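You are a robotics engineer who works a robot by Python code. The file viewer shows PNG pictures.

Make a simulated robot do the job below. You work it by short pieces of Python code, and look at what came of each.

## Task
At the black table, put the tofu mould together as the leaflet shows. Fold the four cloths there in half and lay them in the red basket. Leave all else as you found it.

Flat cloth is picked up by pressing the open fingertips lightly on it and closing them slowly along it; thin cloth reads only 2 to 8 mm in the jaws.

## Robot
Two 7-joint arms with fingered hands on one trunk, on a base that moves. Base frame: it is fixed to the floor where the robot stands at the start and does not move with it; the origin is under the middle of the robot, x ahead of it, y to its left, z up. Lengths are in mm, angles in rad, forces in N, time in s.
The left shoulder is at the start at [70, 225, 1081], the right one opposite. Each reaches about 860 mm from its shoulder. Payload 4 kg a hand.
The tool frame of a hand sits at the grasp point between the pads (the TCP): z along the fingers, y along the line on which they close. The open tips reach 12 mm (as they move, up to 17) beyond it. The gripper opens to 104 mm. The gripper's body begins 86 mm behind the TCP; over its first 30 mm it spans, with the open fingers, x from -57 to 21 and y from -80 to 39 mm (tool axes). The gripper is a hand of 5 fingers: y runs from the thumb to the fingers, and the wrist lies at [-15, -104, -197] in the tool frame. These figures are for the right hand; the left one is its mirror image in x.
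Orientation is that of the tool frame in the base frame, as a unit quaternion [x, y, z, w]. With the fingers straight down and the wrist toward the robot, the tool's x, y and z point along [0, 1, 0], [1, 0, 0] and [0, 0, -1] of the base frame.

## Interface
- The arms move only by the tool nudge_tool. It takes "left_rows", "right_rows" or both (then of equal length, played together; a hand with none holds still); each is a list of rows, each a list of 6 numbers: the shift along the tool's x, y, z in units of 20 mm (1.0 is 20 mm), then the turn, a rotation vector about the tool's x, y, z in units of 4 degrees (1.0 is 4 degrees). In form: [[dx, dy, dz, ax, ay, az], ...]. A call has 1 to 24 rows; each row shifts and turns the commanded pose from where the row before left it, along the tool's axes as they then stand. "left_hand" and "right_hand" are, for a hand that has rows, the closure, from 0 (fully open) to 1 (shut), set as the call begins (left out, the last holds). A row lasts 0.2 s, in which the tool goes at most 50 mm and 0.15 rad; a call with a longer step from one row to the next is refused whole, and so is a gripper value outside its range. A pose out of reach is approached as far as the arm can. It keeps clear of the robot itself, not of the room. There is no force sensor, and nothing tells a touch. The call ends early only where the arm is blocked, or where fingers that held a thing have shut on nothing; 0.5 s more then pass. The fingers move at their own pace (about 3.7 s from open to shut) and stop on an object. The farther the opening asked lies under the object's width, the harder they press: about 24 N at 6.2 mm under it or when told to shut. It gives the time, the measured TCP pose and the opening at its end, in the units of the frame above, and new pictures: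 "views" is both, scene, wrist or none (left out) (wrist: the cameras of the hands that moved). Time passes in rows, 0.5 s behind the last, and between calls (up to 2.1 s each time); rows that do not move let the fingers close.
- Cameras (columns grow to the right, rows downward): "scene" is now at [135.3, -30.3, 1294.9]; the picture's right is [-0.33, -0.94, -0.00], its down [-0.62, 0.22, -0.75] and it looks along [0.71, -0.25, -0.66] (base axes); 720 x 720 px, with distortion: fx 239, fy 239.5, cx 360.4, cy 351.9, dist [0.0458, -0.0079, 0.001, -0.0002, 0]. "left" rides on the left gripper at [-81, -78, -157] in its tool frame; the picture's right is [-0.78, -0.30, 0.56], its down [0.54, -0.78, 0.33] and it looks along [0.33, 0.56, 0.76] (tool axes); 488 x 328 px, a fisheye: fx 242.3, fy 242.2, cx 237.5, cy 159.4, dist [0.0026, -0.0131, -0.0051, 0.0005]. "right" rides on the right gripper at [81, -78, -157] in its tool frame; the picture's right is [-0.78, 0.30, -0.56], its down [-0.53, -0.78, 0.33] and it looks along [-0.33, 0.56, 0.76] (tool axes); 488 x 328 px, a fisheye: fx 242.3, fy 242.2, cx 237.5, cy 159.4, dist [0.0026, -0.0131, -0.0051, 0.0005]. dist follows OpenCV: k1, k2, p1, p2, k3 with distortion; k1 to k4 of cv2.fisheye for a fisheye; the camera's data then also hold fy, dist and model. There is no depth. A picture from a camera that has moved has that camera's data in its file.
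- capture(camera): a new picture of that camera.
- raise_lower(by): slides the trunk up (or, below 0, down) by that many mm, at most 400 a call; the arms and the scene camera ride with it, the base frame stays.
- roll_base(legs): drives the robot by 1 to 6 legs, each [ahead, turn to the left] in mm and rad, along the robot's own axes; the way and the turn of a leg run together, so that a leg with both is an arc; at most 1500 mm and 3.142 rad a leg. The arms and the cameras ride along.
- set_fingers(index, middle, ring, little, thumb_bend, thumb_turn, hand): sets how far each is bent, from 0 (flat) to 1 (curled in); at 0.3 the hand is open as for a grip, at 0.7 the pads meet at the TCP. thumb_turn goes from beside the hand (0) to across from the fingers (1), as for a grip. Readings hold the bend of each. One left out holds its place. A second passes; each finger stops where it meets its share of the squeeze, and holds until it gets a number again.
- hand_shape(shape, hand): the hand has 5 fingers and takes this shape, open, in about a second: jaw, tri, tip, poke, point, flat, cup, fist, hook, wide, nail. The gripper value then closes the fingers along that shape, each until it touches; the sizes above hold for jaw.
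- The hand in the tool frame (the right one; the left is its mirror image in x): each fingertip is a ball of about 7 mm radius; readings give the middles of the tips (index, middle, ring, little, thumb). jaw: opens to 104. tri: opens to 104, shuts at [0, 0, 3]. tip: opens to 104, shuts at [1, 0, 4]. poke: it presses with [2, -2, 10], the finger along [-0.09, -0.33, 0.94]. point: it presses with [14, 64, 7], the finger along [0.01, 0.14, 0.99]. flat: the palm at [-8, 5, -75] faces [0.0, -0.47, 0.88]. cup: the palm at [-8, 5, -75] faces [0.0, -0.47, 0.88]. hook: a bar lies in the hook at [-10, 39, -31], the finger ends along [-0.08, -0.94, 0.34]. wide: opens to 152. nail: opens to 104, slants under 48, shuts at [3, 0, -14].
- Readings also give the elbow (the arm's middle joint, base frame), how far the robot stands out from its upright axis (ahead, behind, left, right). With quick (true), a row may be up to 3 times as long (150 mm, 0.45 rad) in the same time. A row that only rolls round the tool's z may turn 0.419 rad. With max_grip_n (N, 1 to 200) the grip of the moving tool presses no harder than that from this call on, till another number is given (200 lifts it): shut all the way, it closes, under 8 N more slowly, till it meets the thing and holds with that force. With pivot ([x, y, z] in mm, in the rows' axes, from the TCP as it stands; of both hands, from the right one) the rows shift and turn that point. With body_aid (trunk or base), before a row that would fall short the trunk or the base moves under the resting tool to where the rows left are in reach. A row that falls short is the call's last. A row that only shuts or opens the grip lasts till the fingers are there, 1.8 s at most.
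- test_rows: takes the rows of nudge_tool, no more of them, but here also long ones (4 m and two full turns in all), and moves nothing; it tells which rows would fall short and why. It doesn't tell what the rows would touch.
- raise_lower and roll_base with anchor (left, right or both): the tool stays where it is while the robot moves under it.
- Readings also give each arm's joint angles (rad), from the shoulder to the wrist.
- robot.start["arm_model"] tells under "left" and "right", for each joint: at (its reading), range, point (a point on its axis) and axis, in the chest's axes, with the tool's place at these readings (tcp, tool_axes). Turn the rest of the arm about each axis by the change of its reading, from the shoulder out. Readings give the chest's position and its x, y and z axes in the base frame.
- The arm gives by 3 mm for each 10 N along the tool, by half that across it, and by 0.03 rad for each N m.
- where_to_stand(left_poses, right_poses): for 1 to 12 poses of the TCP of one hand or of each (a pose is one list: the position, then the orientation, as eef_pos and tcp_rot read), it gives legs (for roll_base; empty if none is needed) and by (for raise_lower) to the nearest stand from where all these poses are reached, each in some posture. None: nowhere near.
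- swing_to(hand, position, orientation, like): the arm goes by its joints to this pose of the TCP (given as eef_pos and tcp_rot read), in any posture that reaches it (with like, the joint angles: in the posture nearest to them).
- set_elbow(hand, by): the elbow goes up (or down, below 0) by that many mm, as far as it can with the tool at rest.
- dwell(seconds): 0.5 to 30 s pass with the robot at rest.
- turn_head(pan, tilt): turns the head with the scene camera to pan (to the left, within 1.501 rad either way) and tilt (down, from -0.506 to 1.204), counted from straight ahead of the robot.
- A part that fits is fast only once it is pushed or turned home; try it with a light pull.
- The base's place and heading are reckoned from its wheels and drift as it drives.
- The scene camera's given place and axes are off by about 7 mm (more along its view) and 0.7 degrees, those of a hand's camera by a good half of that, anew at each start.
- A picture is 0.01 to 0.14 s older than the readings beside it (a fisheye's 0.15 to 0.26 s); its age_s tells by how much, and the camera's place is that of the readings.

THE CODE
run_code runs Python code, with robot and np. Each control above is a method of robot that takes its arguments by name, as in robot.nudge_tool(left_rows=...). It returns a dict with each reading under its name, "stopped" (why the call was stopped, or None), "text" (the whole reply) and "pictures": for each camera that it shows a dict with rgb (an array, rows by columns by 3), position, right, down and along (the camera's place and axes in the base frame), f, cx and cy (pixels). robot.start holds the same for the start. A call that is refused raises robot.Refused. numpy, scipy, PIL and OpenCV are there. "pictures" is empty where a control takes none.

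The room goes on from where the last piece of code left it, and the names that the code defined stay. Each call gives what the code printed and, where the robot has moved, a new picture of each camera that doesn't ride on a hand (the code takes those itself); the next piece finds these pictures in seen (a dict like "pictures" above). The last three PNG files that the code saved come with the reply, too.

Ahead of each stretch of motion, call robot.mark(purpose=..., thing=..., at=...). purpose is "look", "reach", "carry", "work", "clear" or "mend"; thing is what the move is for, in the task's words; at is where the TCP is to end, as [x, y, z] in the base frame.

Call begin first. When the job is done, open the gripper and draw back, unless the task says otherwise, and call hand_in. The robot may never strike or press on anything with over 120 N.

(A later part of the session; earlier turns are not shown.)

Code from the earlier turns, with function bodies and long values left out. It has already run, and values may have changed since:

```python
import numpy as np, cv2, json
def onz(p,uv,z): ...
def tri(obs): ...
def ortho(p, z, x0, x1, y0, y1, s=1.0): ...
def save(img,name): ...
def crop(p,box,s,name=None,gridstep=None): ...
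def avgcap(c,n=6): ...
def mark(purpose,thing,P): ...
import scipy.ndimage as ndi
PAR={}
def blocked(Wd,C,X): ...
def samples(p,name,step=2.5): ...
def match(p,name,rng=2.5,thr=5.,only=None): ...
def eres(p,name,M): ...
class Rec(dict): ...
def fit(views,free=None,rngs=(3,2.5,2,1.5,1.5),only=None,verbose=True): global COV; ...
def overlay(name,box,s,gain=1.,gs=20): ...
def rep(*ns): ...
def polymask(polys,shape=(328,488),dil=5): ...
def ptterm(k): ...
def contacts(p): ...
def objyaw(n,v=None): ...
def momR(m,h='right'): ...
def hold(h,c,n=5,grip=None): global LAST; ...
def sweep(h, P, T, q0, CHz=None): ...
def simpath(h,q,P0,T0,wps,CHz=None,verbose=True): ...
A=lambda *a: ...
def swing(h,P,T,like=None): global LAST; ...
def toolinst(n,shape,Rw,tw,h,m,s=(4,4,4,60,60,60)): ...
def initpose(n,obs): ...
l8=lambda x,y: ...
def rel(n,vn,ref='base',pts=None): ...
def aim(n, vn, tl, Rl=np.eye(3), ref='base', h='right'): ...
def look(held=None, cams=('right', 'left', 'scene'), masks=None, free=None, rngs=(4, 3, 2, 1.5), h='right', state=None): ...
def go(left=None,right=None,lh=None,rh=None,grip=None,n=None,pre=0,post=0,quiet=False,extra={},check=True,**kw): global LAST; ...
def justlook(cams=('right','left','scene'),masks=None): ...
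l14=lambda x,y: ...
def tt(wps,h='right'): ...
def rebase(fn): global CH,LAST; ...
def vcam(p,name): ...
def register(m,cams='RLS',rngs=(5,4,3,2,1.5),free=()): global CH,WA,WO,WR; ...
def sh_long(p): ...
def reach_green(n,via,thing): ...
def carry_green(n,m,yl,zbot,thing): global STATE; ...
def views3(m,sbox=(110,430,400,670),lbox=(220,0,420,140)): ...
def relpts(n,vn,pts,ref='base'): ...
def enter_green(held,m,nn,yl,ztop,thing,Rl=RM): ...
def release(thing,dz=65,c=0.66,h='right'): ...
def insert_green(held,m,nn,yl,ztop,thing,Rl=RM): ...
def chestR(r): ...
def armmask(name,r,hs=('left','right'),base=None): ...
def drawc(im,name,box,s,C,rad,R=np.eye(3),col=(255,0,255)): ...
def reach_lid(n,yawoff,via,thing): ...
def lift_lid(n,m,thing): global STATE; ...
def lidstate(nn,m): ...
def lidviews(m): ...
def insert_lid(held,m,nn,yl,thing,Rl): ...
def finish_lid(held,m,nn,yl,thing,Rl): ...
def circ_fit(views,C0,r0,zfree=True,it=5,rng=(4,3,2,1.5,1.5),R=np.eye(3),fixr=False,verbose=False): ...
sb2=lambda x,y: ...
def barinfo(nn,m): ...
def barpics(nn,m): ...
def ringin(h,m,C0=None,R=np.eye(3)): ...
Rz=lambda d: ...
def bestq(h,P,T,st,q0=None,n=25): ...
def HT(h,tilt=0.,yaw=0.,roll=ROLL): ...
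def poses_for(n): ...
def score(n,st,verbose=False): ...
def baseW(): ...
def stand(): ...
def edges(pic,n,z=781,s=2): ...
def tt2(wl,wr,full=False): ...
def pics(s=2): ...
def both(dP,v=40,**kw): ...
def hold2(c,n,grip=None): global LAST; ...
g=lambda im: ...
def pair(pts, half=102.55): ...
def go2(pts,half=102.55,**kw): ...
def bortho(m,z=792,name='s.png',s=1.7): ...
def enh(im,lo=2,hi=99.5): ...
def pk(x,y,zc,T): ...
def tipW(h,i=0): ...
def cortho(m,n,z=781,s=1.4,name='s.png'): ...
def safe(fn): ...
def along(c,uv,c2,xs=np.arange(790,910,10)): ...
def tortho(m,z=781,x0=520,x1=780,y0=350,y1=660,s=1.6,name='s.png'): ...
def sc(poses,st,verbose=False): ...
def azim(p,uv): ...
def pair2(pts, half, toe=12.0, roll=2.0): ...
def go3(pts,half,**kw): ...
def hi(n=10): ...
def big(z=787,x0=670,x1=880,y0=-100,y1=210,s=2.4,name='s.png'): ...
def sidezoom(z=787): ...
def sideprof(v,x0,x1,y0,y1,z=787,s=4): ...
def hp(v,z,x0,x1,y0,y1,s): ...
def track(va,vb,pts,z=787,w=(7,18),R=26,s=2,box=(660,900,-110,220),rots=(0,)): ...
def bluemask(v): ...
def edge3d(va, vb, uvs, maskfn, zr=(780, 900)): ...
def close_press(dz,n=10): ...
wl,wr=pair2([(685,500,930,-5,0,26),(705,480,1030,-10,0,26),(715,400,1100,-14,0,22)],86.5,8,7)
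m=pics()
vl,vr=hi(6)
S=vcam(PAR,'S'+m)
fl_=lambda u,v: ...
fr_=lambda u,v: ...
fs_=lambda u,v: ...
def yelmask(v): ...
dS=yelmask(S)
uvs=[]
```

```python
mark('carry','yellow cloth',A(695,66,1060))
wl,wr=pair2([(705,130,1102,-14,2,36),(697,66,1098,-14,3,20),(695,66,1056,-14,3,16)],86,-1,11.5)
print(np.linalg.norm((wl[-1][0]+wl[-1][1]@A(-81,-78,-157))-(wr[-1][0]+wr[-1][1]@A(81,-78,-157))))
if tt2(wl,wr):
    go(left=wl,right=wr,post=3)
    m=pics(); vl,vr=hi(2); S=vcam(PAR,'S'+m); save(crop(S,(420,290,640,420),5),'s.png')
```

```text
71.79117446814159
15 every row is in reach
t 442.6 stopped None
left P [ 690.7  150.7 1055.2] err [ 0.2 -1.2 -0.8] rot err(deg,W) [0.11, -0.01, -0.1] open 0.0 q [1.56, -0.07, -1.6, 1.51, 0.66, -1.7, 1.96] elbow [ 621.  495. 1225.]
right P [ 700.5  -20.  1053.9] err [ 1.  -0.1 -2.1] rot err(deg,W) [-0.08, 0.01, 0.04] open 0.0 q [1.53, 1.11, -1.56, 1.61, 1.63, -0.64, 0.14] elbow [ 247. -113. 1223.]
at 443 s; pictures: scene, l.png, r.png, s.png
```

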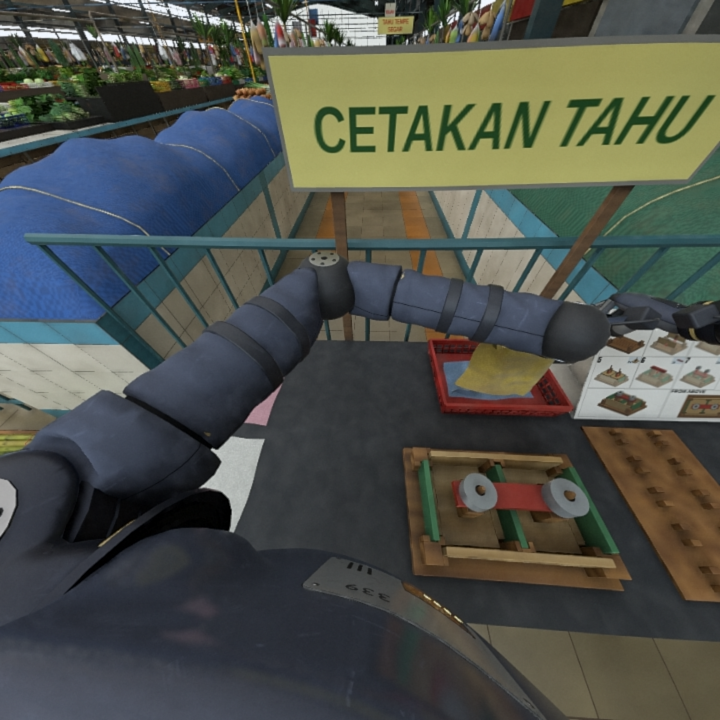

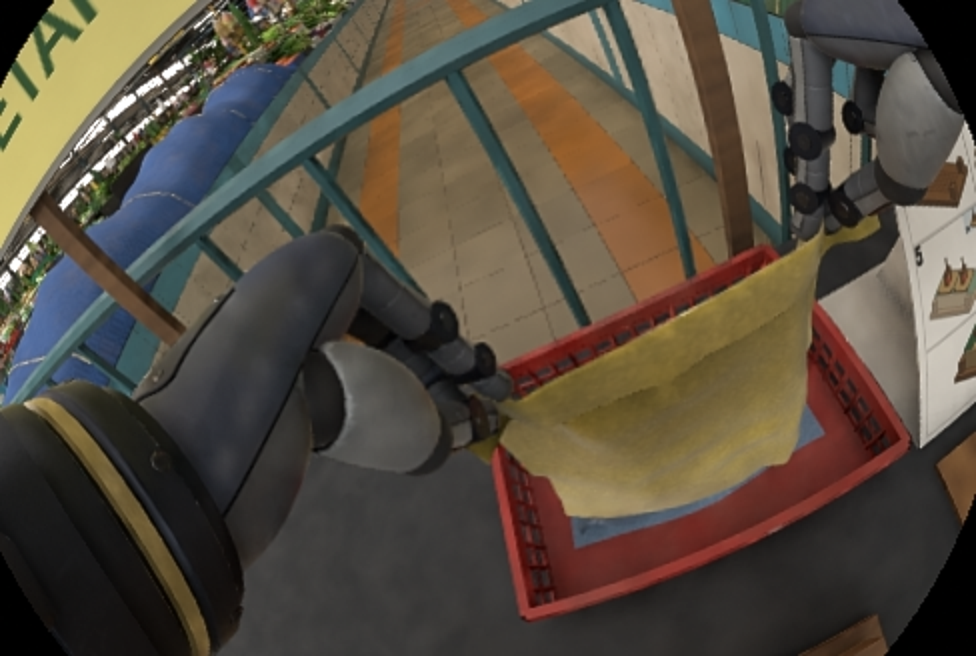

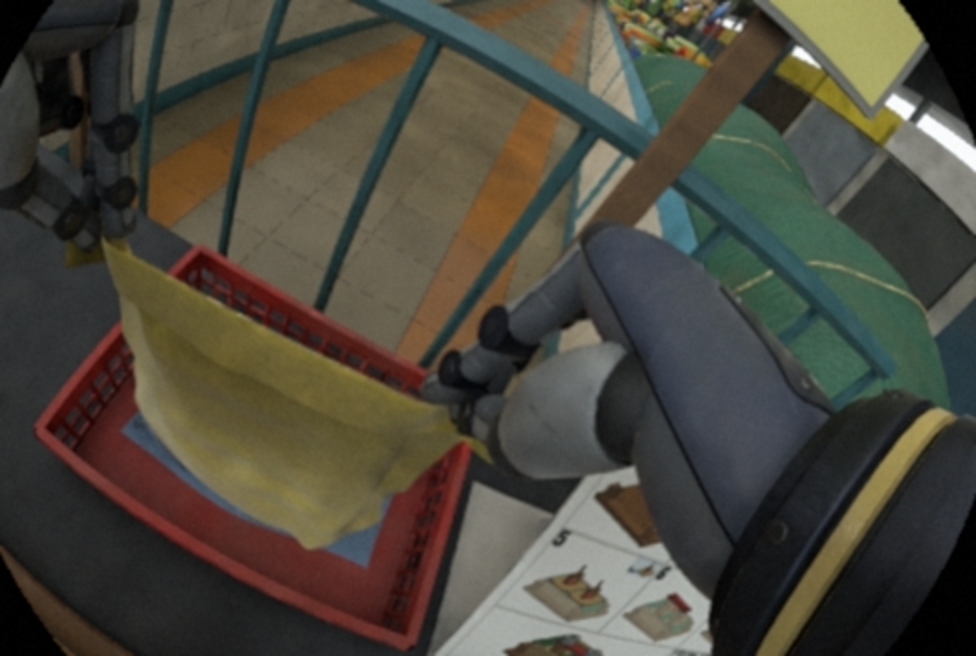

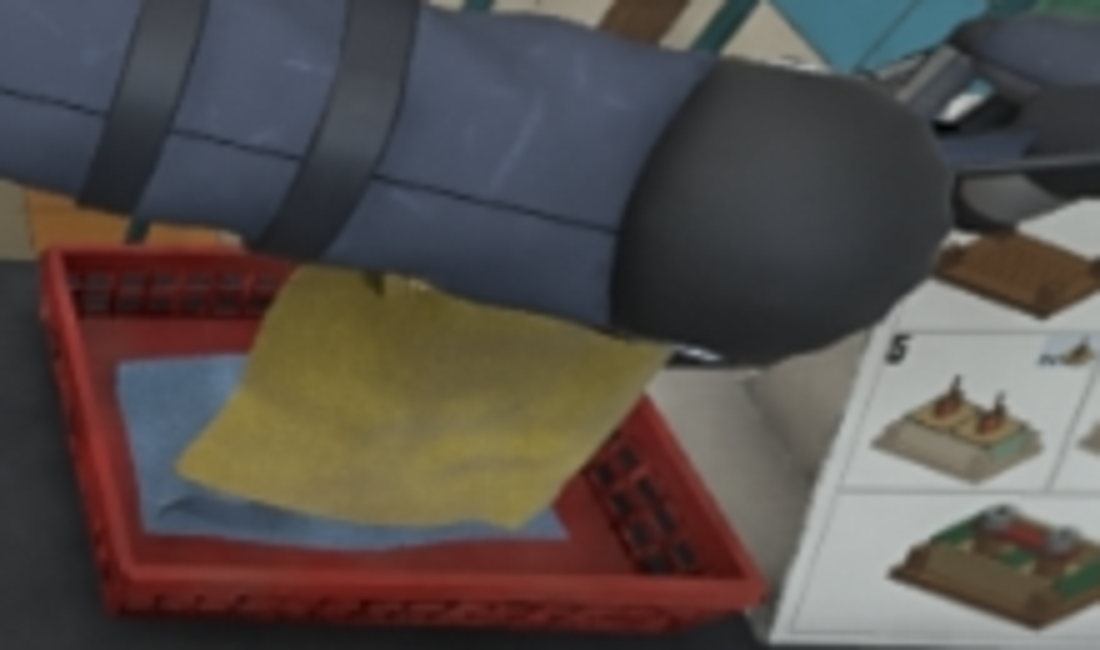

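```python
m=pics(); vl,vr=hi(6); S=vcam(PAR,'S'+m)
save(crop(vl,(230,80,450,300),4),'l.png'); save(crop(vr,(30,90,250,310),4),'r.png'); save(crop(S,(440,330,580,420),7),'s.png')
```

```text
at 443 s; pictures: l.png, r.png, s.png
```

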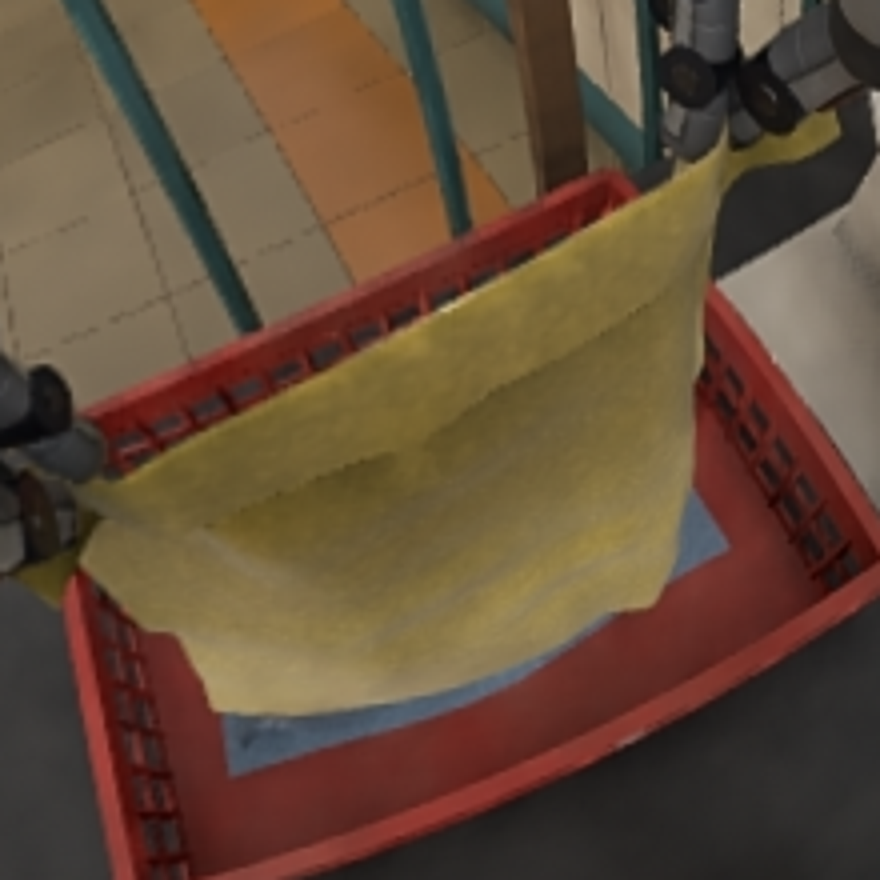

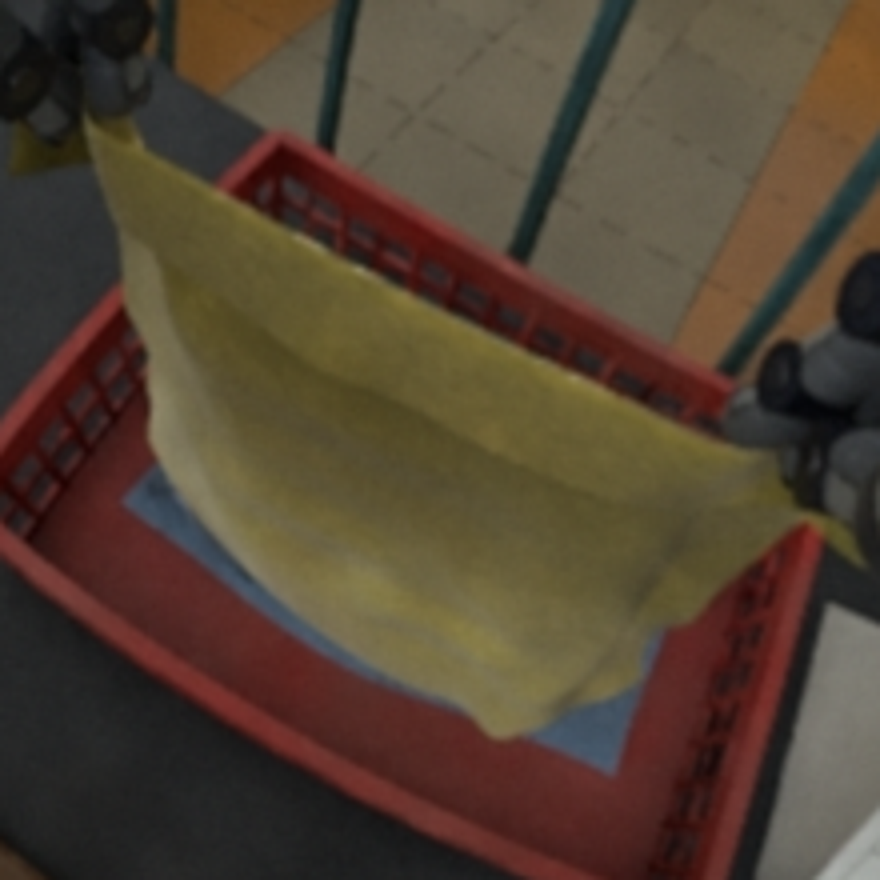

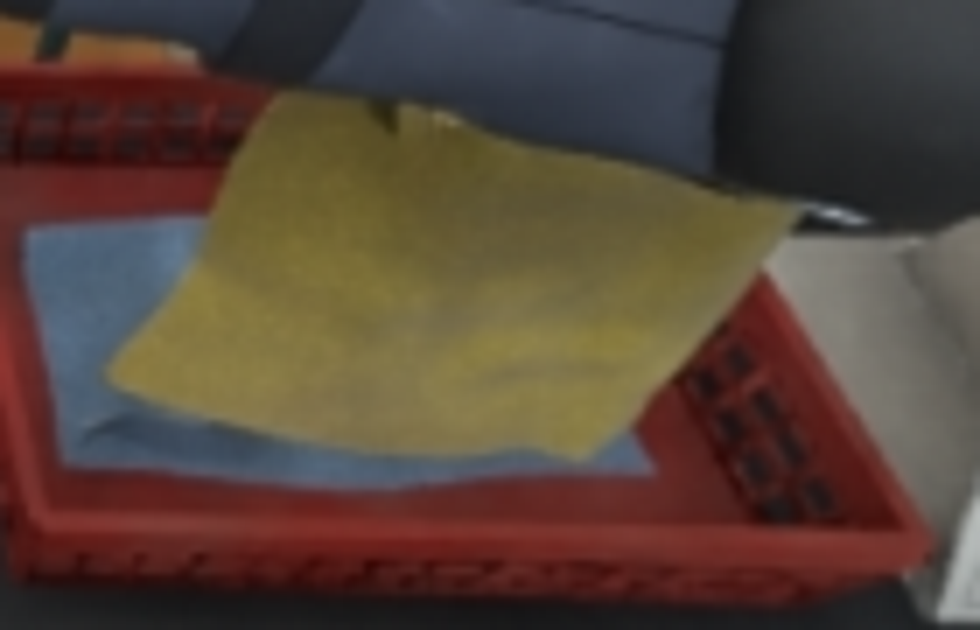

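```python
print([onz(vr,[(30+638/4,90+682/4)],z).round() for z in (820,835)])
mark('work','yellow cloth',A(772,66,966))
wl,wr=pair2([(686,66,1036,-14,2,12),(706,66,1027,-15,1,10),(740,66,999,-17,0,16),(772,66,967,-19,0,16)],86,0,11)
if tt2(wl,wr):
    go(left=wl,right=wr,post=2)
    m=pics(); vl,vr=hi(2); big(z=792,x0=650,x1=860)
```

```text
[array([[735., -50., 820.]]), array([[729., -48., 835.]])]
11 every row is in reach
t 445.7 stopped None
left P [772.6 150.9 966.3] err [ 0.6 -1.1 -0.7] rot err(deg,W) [-0.07, 0.04, -0.01] open 0.0 q [1.38, -0.02, -1.7, 1.3, 0.41, -1.4, 1.88] elbow [ 620.  509. 1167.]
right P [773.5 -19.7 964.8] err [ 1.5  0.3 -2.2] rot err(deg,W) [0.09, -0.03, 0.25] open 0.0 q [1.34, 0.89, -1.57, 1.32, 1.64, -0.37, 0.03] elbow [ 310.  -89. 1179.]
at 446 s; pictures: scene, l.png, r.png, s.png
```

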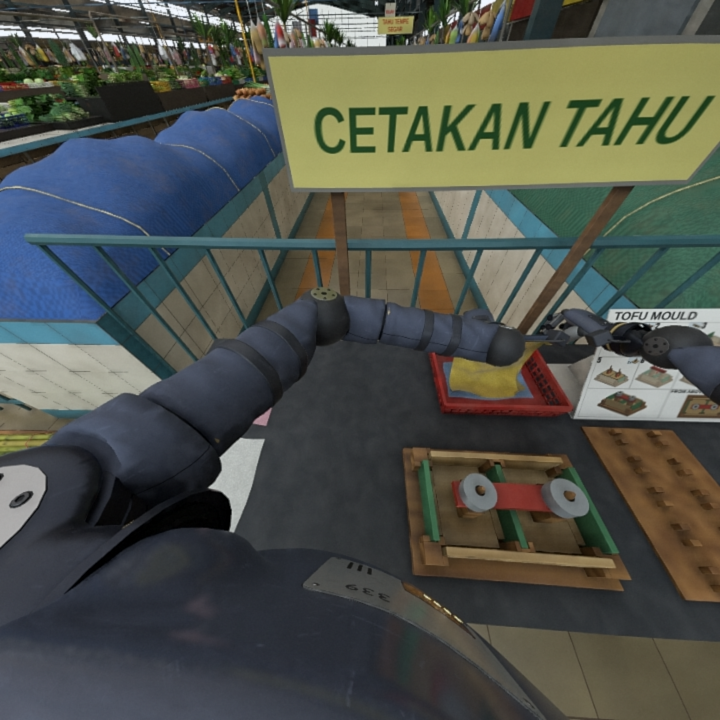

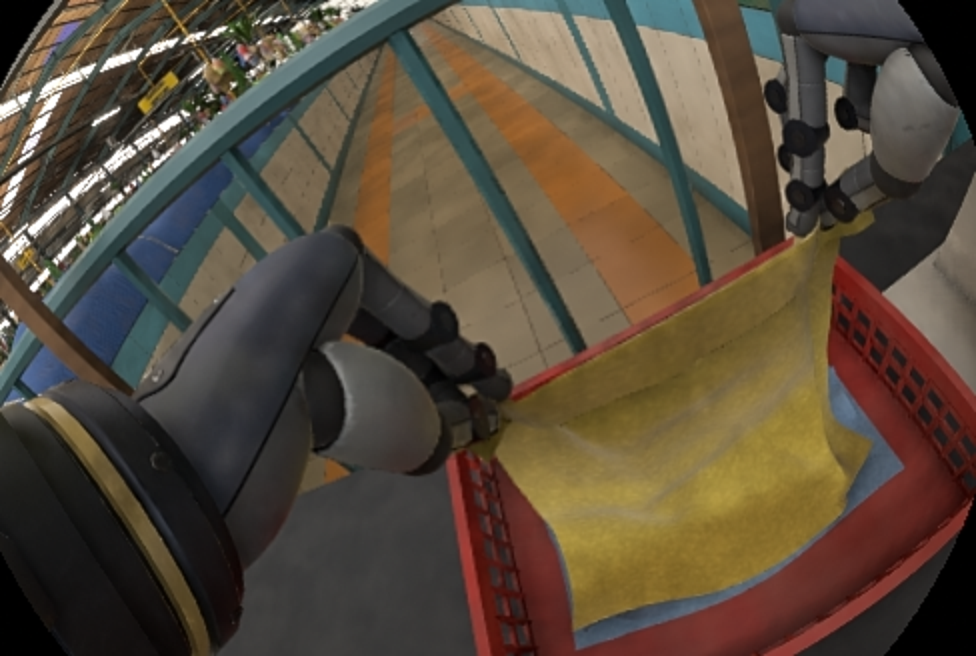

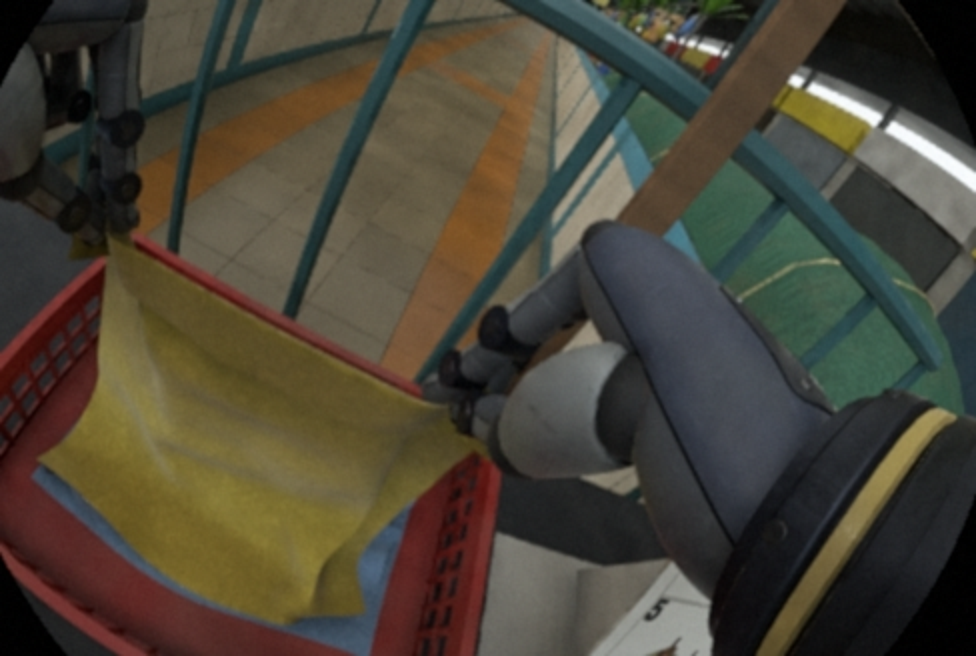

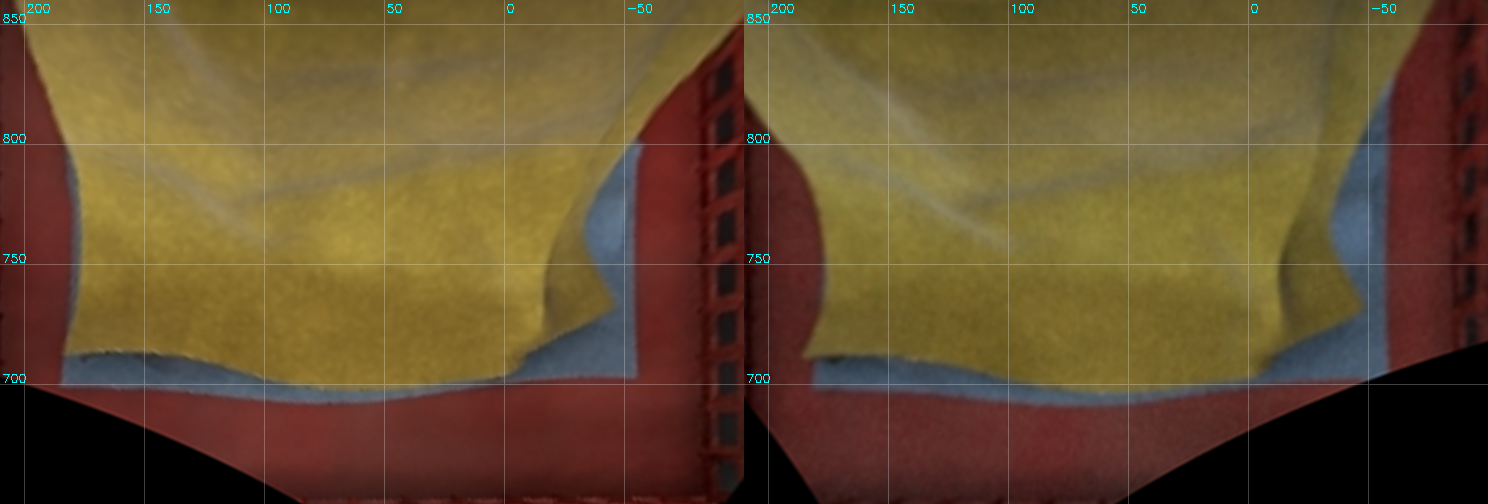

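```python
mark('work','yellow cloth',A(765,64,838))
wl,wr=pair2([(812,63,927,-22,0,20),(846,62,895,-25,0,16)],85.5,3,10)
wl2,wr2=pair2([(812,63,878,-18,1,16),(780,64,858,-10,1,16),(756,65,842,-5,2,12)],84.5,7,8.5)
wl+=wl2; wr+=wr2
if tt2(wl,wr):
    go(left=wl,right=wr,post=2)
    m=pics(); vl,vr=hi(2); big(z=792,x0=670,x1=880)
```

```text
15 every row is in reach
t 449.3 stopped None
left P [752.9 148.4 841.7] err [-0.2 -1.1 -0.3] rot err(deg,W) [-0.02, 0.01, 0.03] open 0.0 q [1.12, -0.07, -1.54, 1.05, 0.39, -1.2, 1.64] elbow [ 588.  504. 1086.]
right P [759.6 -20.1 839.3] err [ 0.6 -0.7 -2.7] rot err(deg,W) [0.08, -0.2, -0.13] open 0.0 q [1.15, 0.68, -1.46, 0.95, 1.85, -0.59, -0.45] elbow [ 354.  -49. 1122.]
at 449 s; pictures: scene, l.png, r.png, s.png
```

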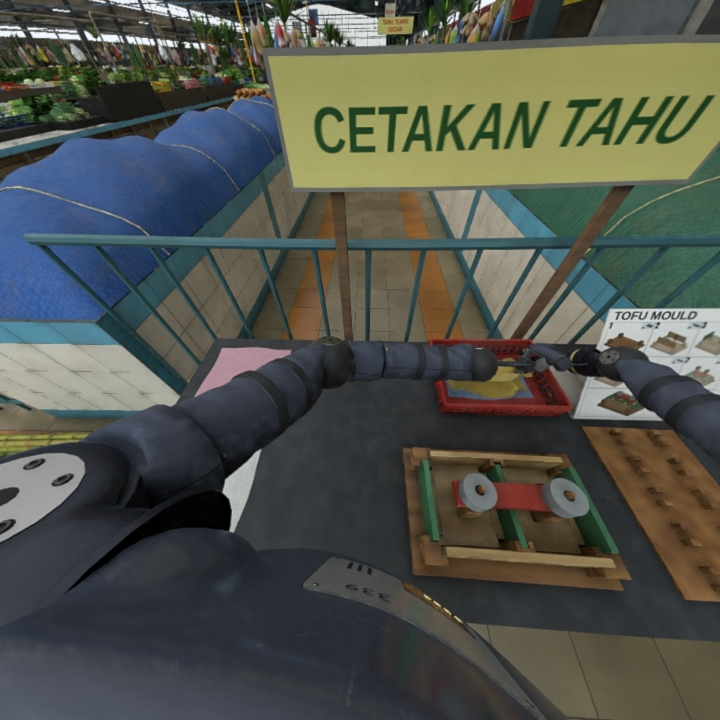

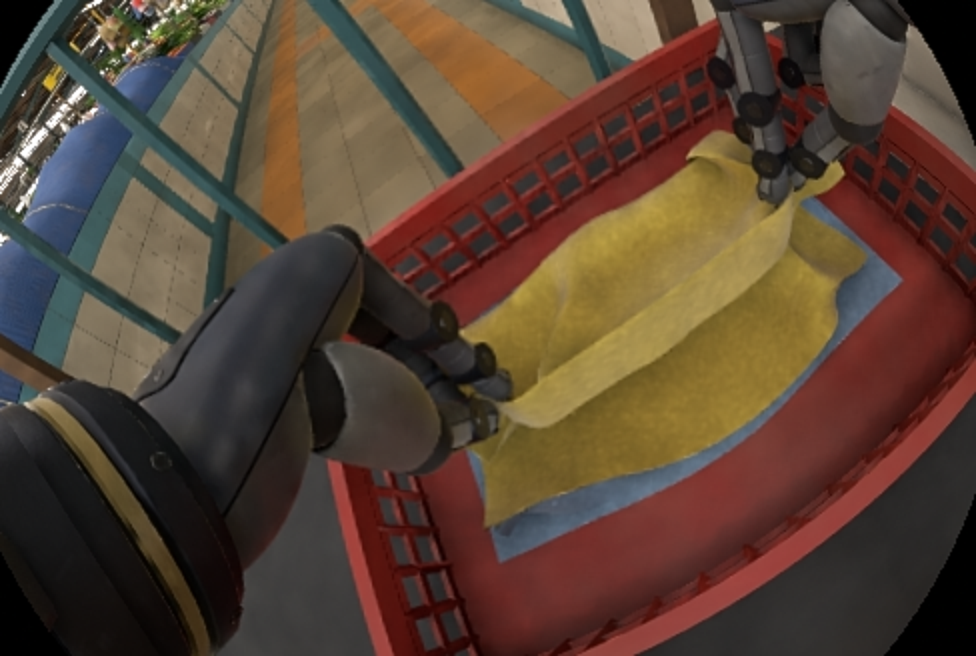

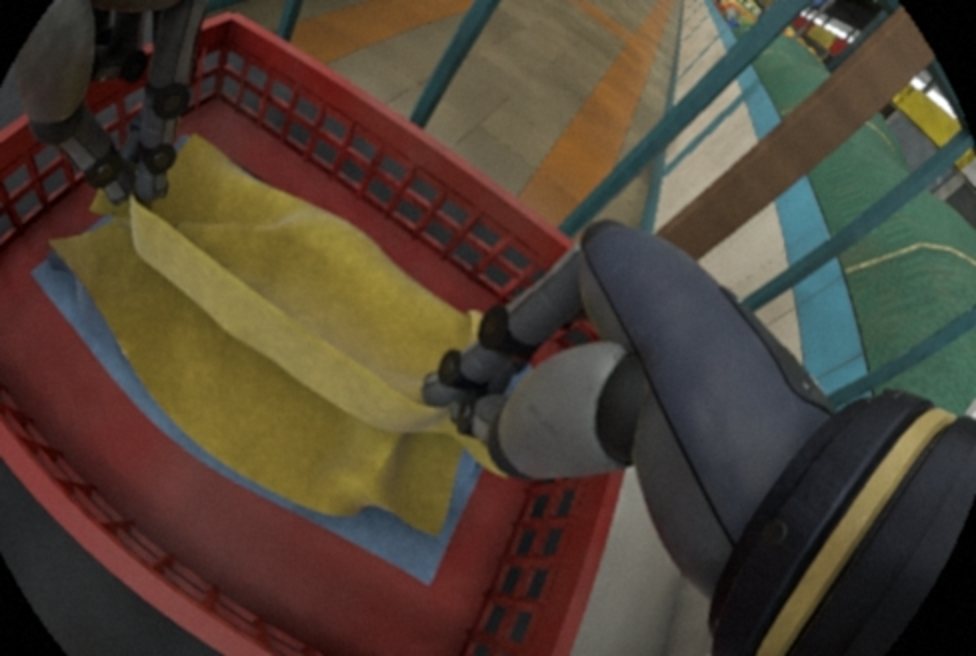

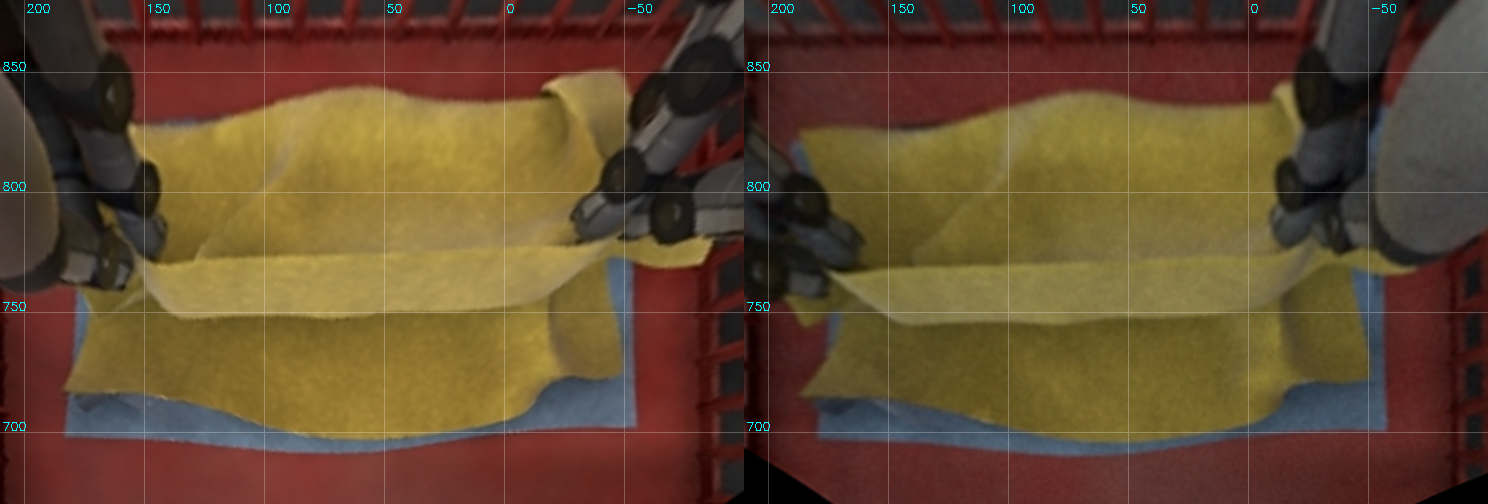

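```python
mark('work','yellow cloth',A(738,65,802))
TLy=HT('left',-1,-8,8); TRy=HT('right',-1,8,8)
PLy=A(736,150,801.5); PRy=A(742,-20,803.5)
go(left=[(PLy+A(2,0,14),TLy,12),(PLy,TLy,6)],right=[(PRy+A(2,0,14),TRy,12),(PRy,TRy,6)],post=1)
safe(lambda: go(left=[(PLy+A(-6,1,-0.8),TLy,1.0)],right=[(PRy+A(-6,-1,-0.8),TRy,1.0)],lh=0.66,rh=0.66,check=False,ease=False,post=1))
mark('clear','yellow cloth',A(738,65,870))
go(left=[(A(731,151,826),TLy,10),(A(738,151,870),TLy,24)],right=[(A(737,-21,828),TRy,10),(A(740,-21,872),TRy,24)],post=2)
m=pics(); vl,vr=hi(6); big(z=794,x0=670,x1=880)
```

```text
t 451.0 stopped None
left P [736.6 148.4 805.1] err [ 0.6 -1.6  3.6] rot err(deg,W) [-0.02, -0.26, -0.12] open 0.0 q [1.06, -0.09, -1.54, 0.98, 0.42, -1.12, 1.57] elbow [ 578.  501. 1070.]
right P [742.7 -19.8 801.9] err [ 0.7  0.2 -1.6] rot err(deg,W) [-0.0, -0.03, 0.16] open 0.0 q [1.11, 0.65, -1.48, 0.9, 1.82, -0.6, -0.43] elbow [ 356.  -42. 1109.]
t 453.8 stopped None
left P [730.8 150.6 800.7] err [ 0.8 -0.4  0. ] rot err(deg,W) [0.17, -0.12, 0.03] open 35.1 q [1.05, -0.08, -1.55, 1.01, 0.41, -1.14, 1.59] elbow [ 578.  504. 1067.]
right P [737.3 -21.  800.9] err [ 1.3 -0.  -1.8] rot err(deg,W) [0.07, -0.12, 0.15] open 34.8 q [1.1, 0.68, -1.48, 0.93, 1.81, -0.59, -0.42] elbow [ 351.  -46. 1110.]
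t 455.6 stopped None
left P [738.3 150.7 869.5] err [ 0.3 -0.3 -0.5] rot err(deg,W) [0.17, -0.12, 0.03] open 35.7 q [1.15, -0.04, -1.49, 1.15, 0.49, -1.26, 1.54] elbow [ 598.  514. 1097.]
right P [741.1 -21.5 869.6] err [ 1.1 -0.5 -2.4] rot err(deg,W) [-0.0, -0.03, 0.16] open 34.8 q [1.25, 0.76, -1.54, 1.09, 1.75, -0.66, -0.25] elbow [ 343.  -66. 1150.]
at 456 s; pictures: scene, l.png, r.png, s.png
```

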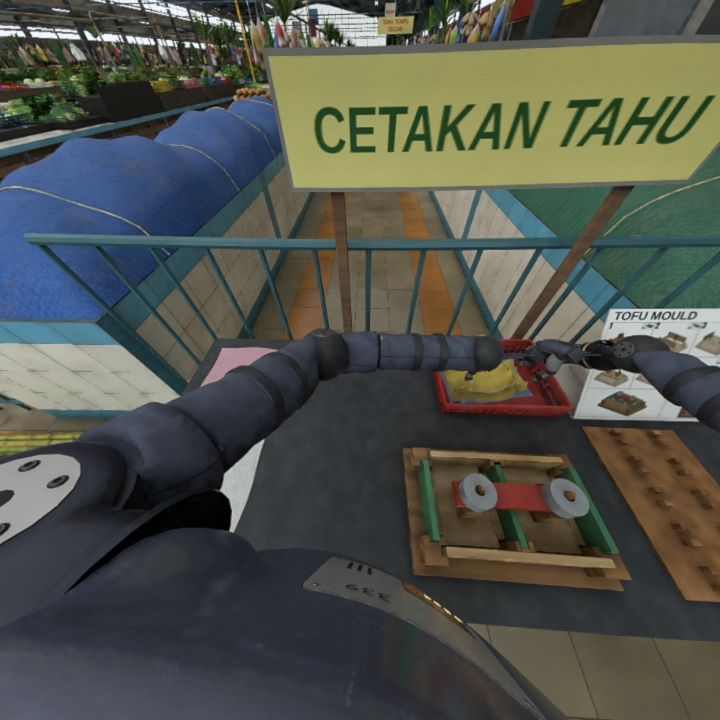

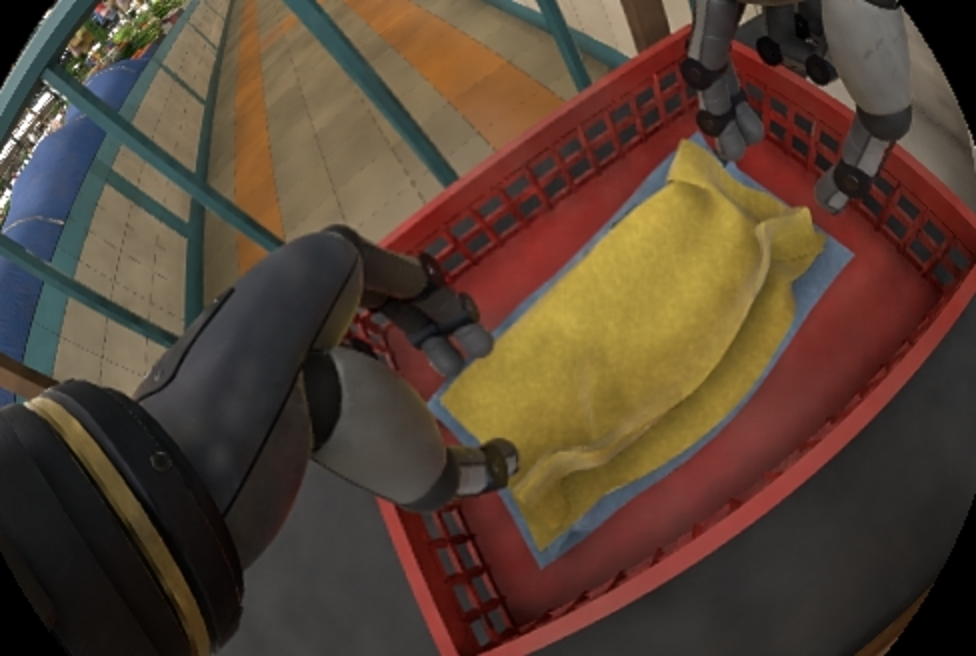

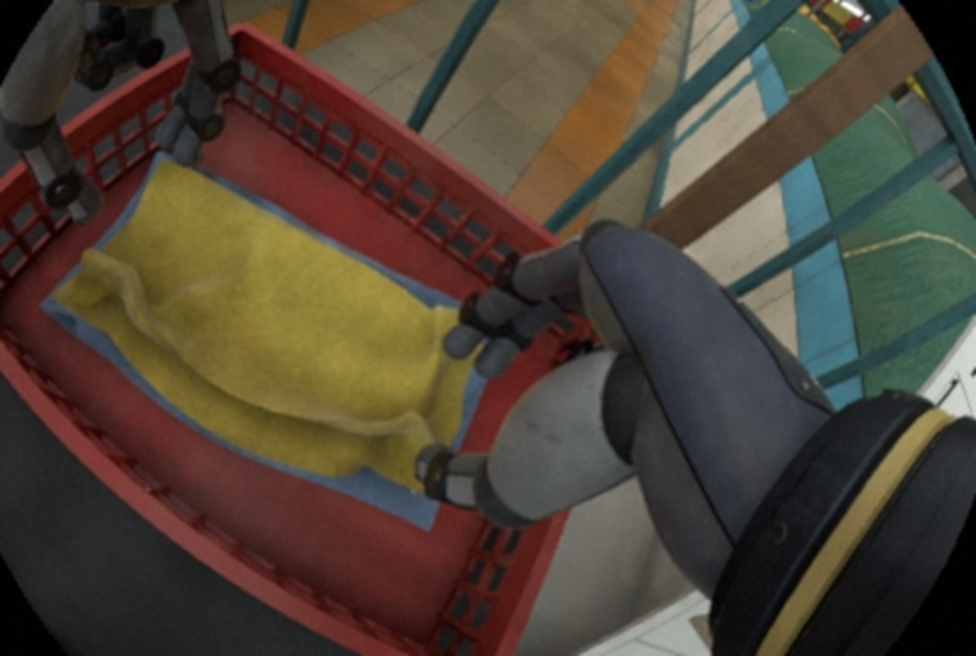

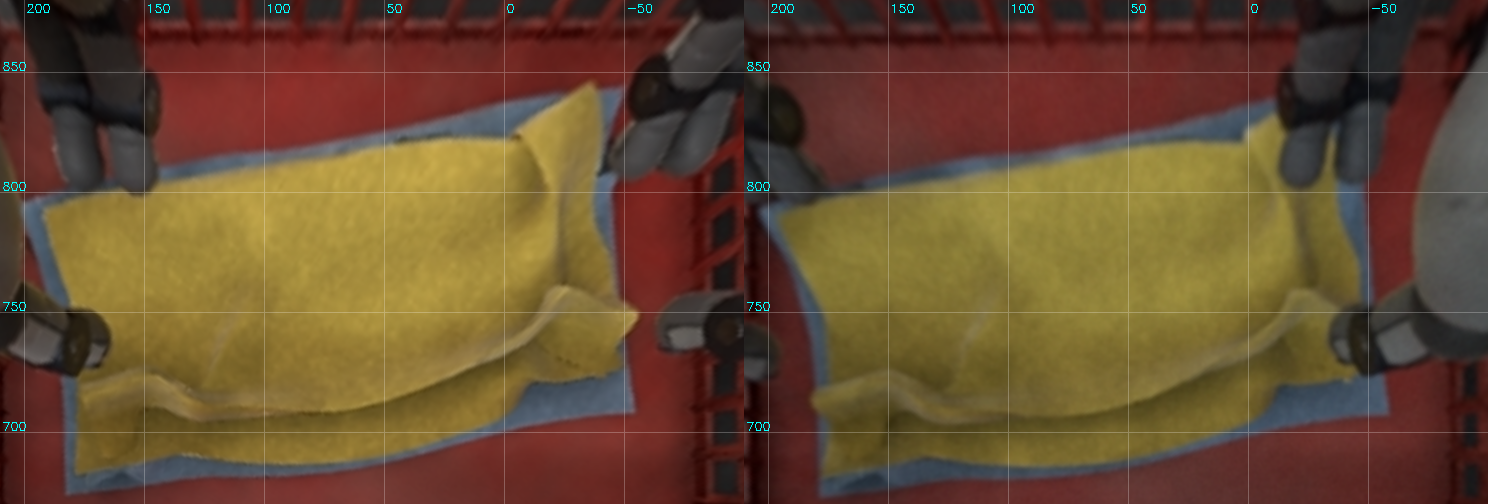

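```python
vl,vr=hi(14); S=vcam(PAR,'S'+m)
def enh2(im): return np.clip((im.astype(float)/255)**0.8*300-20,0,255).astype(np.uint8)
save(enh2(np.array(crop(vl,(235,70,435,290),5))),'l.png'); save(enh2(np.array(crop(vr,(10,70,250,280),4))),'r.png')
pS,_=avgcap('scene',10); S=dict(S); S['rgb']=pS['rgb']; save(enh2(np.array(crop(S,(435,355,545,415),9))),'s.png')
```

```text
at 456 s; pictures: l.png, r.png, s.png
```

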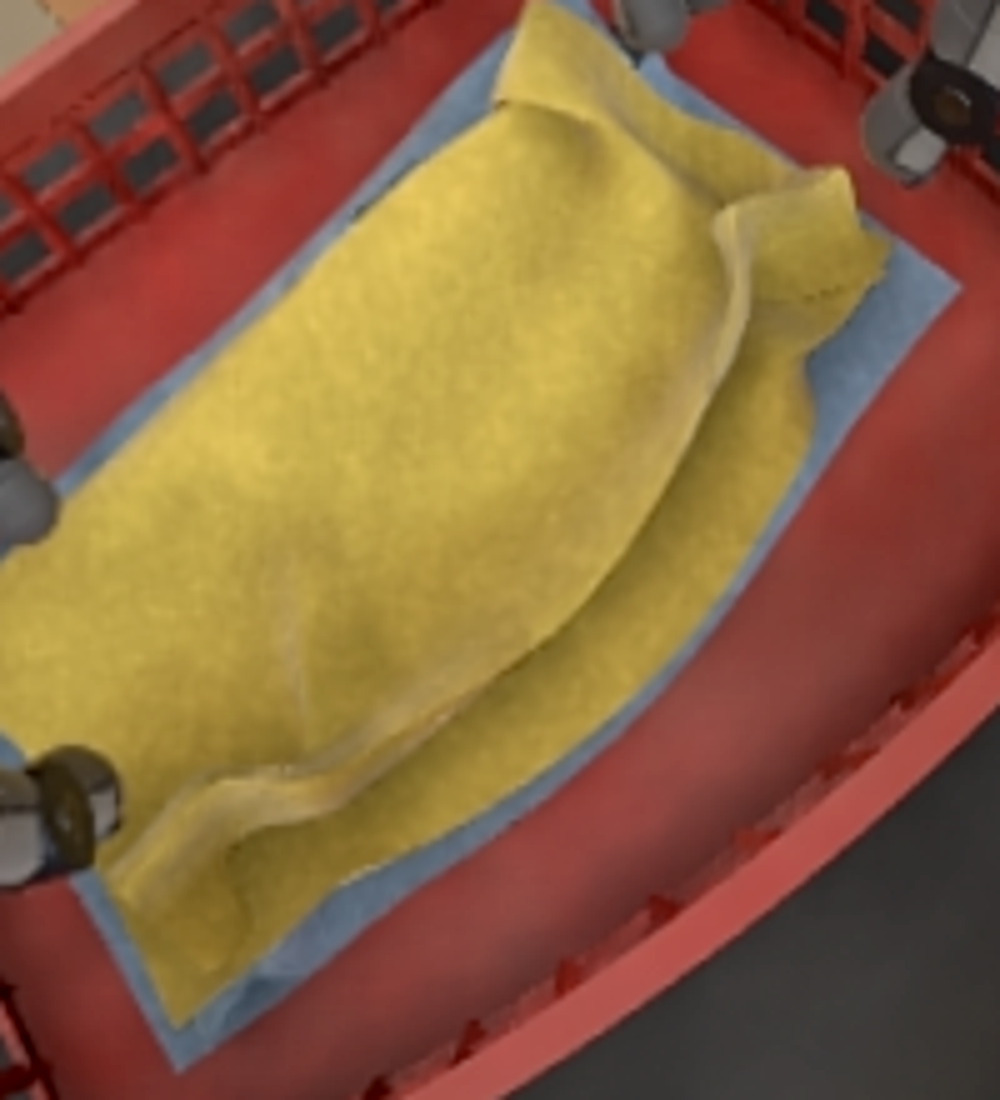

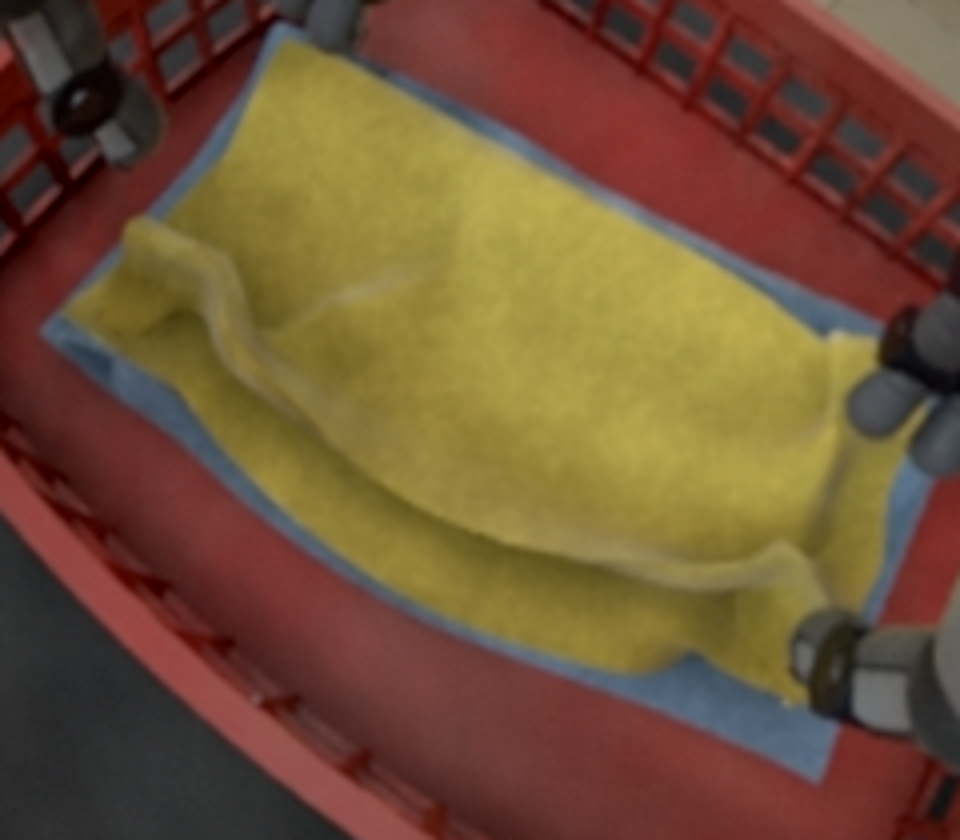

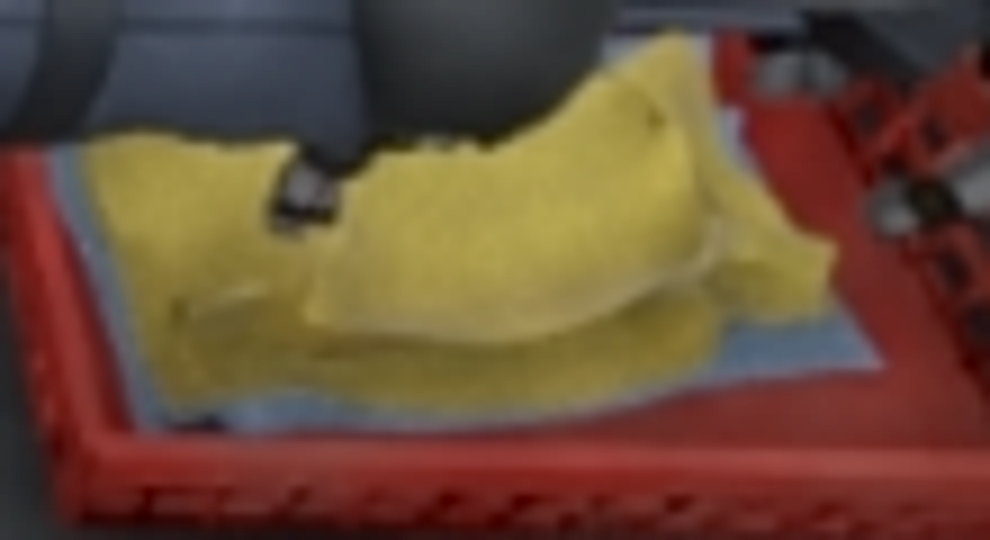

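```python
print(tri([(vl,(257,246)),(vr,(42.5,126.3))]))
print(tri([(vl,(282,226)),(vr,(65.5,133.8))]))
print(tri([(vl,(380.6,111.6)),(vr,(205.5,206.3))]))
print(tri([(vl,(404,104.4)),(S,(527.8,382.2))]))
print('bottom corners',tri([(vl,(235+178/5,70+1028/5)),(vr,(10+62/4,70+310/4))]),tri([(vl,(235+888/5,70+245/5)),(vr,(10+790/4,70+705/4))]))
def area(v,z=794):
    im=ortho(v,z,660,870,-90,210,2).astype(float); return ((im[...,0]-im[...,2]>30)&(im[...,1]>0.7*im[...,0])).sum()/4
print(area(vl),area(vr))
```

```text
(array([711.4, 171.5, 808. ]), [array([1.1, 1.3]), array([ 0.8, -1.5])])
(array([716.7, 138.6, 816. ]), [array([-1.3, -1.7]), array([-1.2,  1.7])])
(array([751.6, -16.7, 810.4]), [array([0.3, 0.3]), array([ 0.2, -0.4])])
(array([741.4, -47.5, 808. ]), [array([ 0.8, -0.4]), array([-0.5, -0.1])])
bottom corners (array([682.4, 179.1, 790.4]), [array([-0.1, -0.1]), array([-0.1,  0.1])]) (array([719.1, -38. , 810.5]), [array([1.4, 1.3]), array([ 0.9, -2. ])])
27238.0 25890.75
at 456 s; pictures: none, as the robot has not moved
```

```python
PLy=A(714,157,800.5); PRy=A(745,-33,802.5)
TLy=HT('left',-0.5,-7,4); TRy=HT('right',-0.5,9,4)
mark('mend','yellow cloth',(PLy+PRy)/2)
go(left=[(PLy+A(0,0,24),TLy,20),(PLy,TLy,8)],right=[(PRy+A(0,0,24),TRy,20),(PRy,TRy,8)],lh=0.74,rh=0.74,post=1)
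m=pics(); vl,vr=hi(2); big(z=796,x0=670,x1=880)
```

```text
t 457.6 stopped None
left P [714.1 155.9 800.5] err [ 0.1 -1.1  0. ] rot err(deg,W) [0.06, 0.01, -0.23] open 24.9 q [1.05, -0.11, -1.57, 1.03, 0.42, -1.23, 1.59] elbow [ 574.  497. 1070.]
right P [745.8 -32.9 800.4] err [ 0.8  0.1 -2.1] rot err(deg,W) [-0.04, -0.0, 0.01] open 27.0 q [1.12, 0.64, -1.5, 0.89, 1.76, -0.59, -0.42] elbow [ 360.  -41. 1113.]
at 458 s; pictures: scene, l.png, r.png, s.png
```

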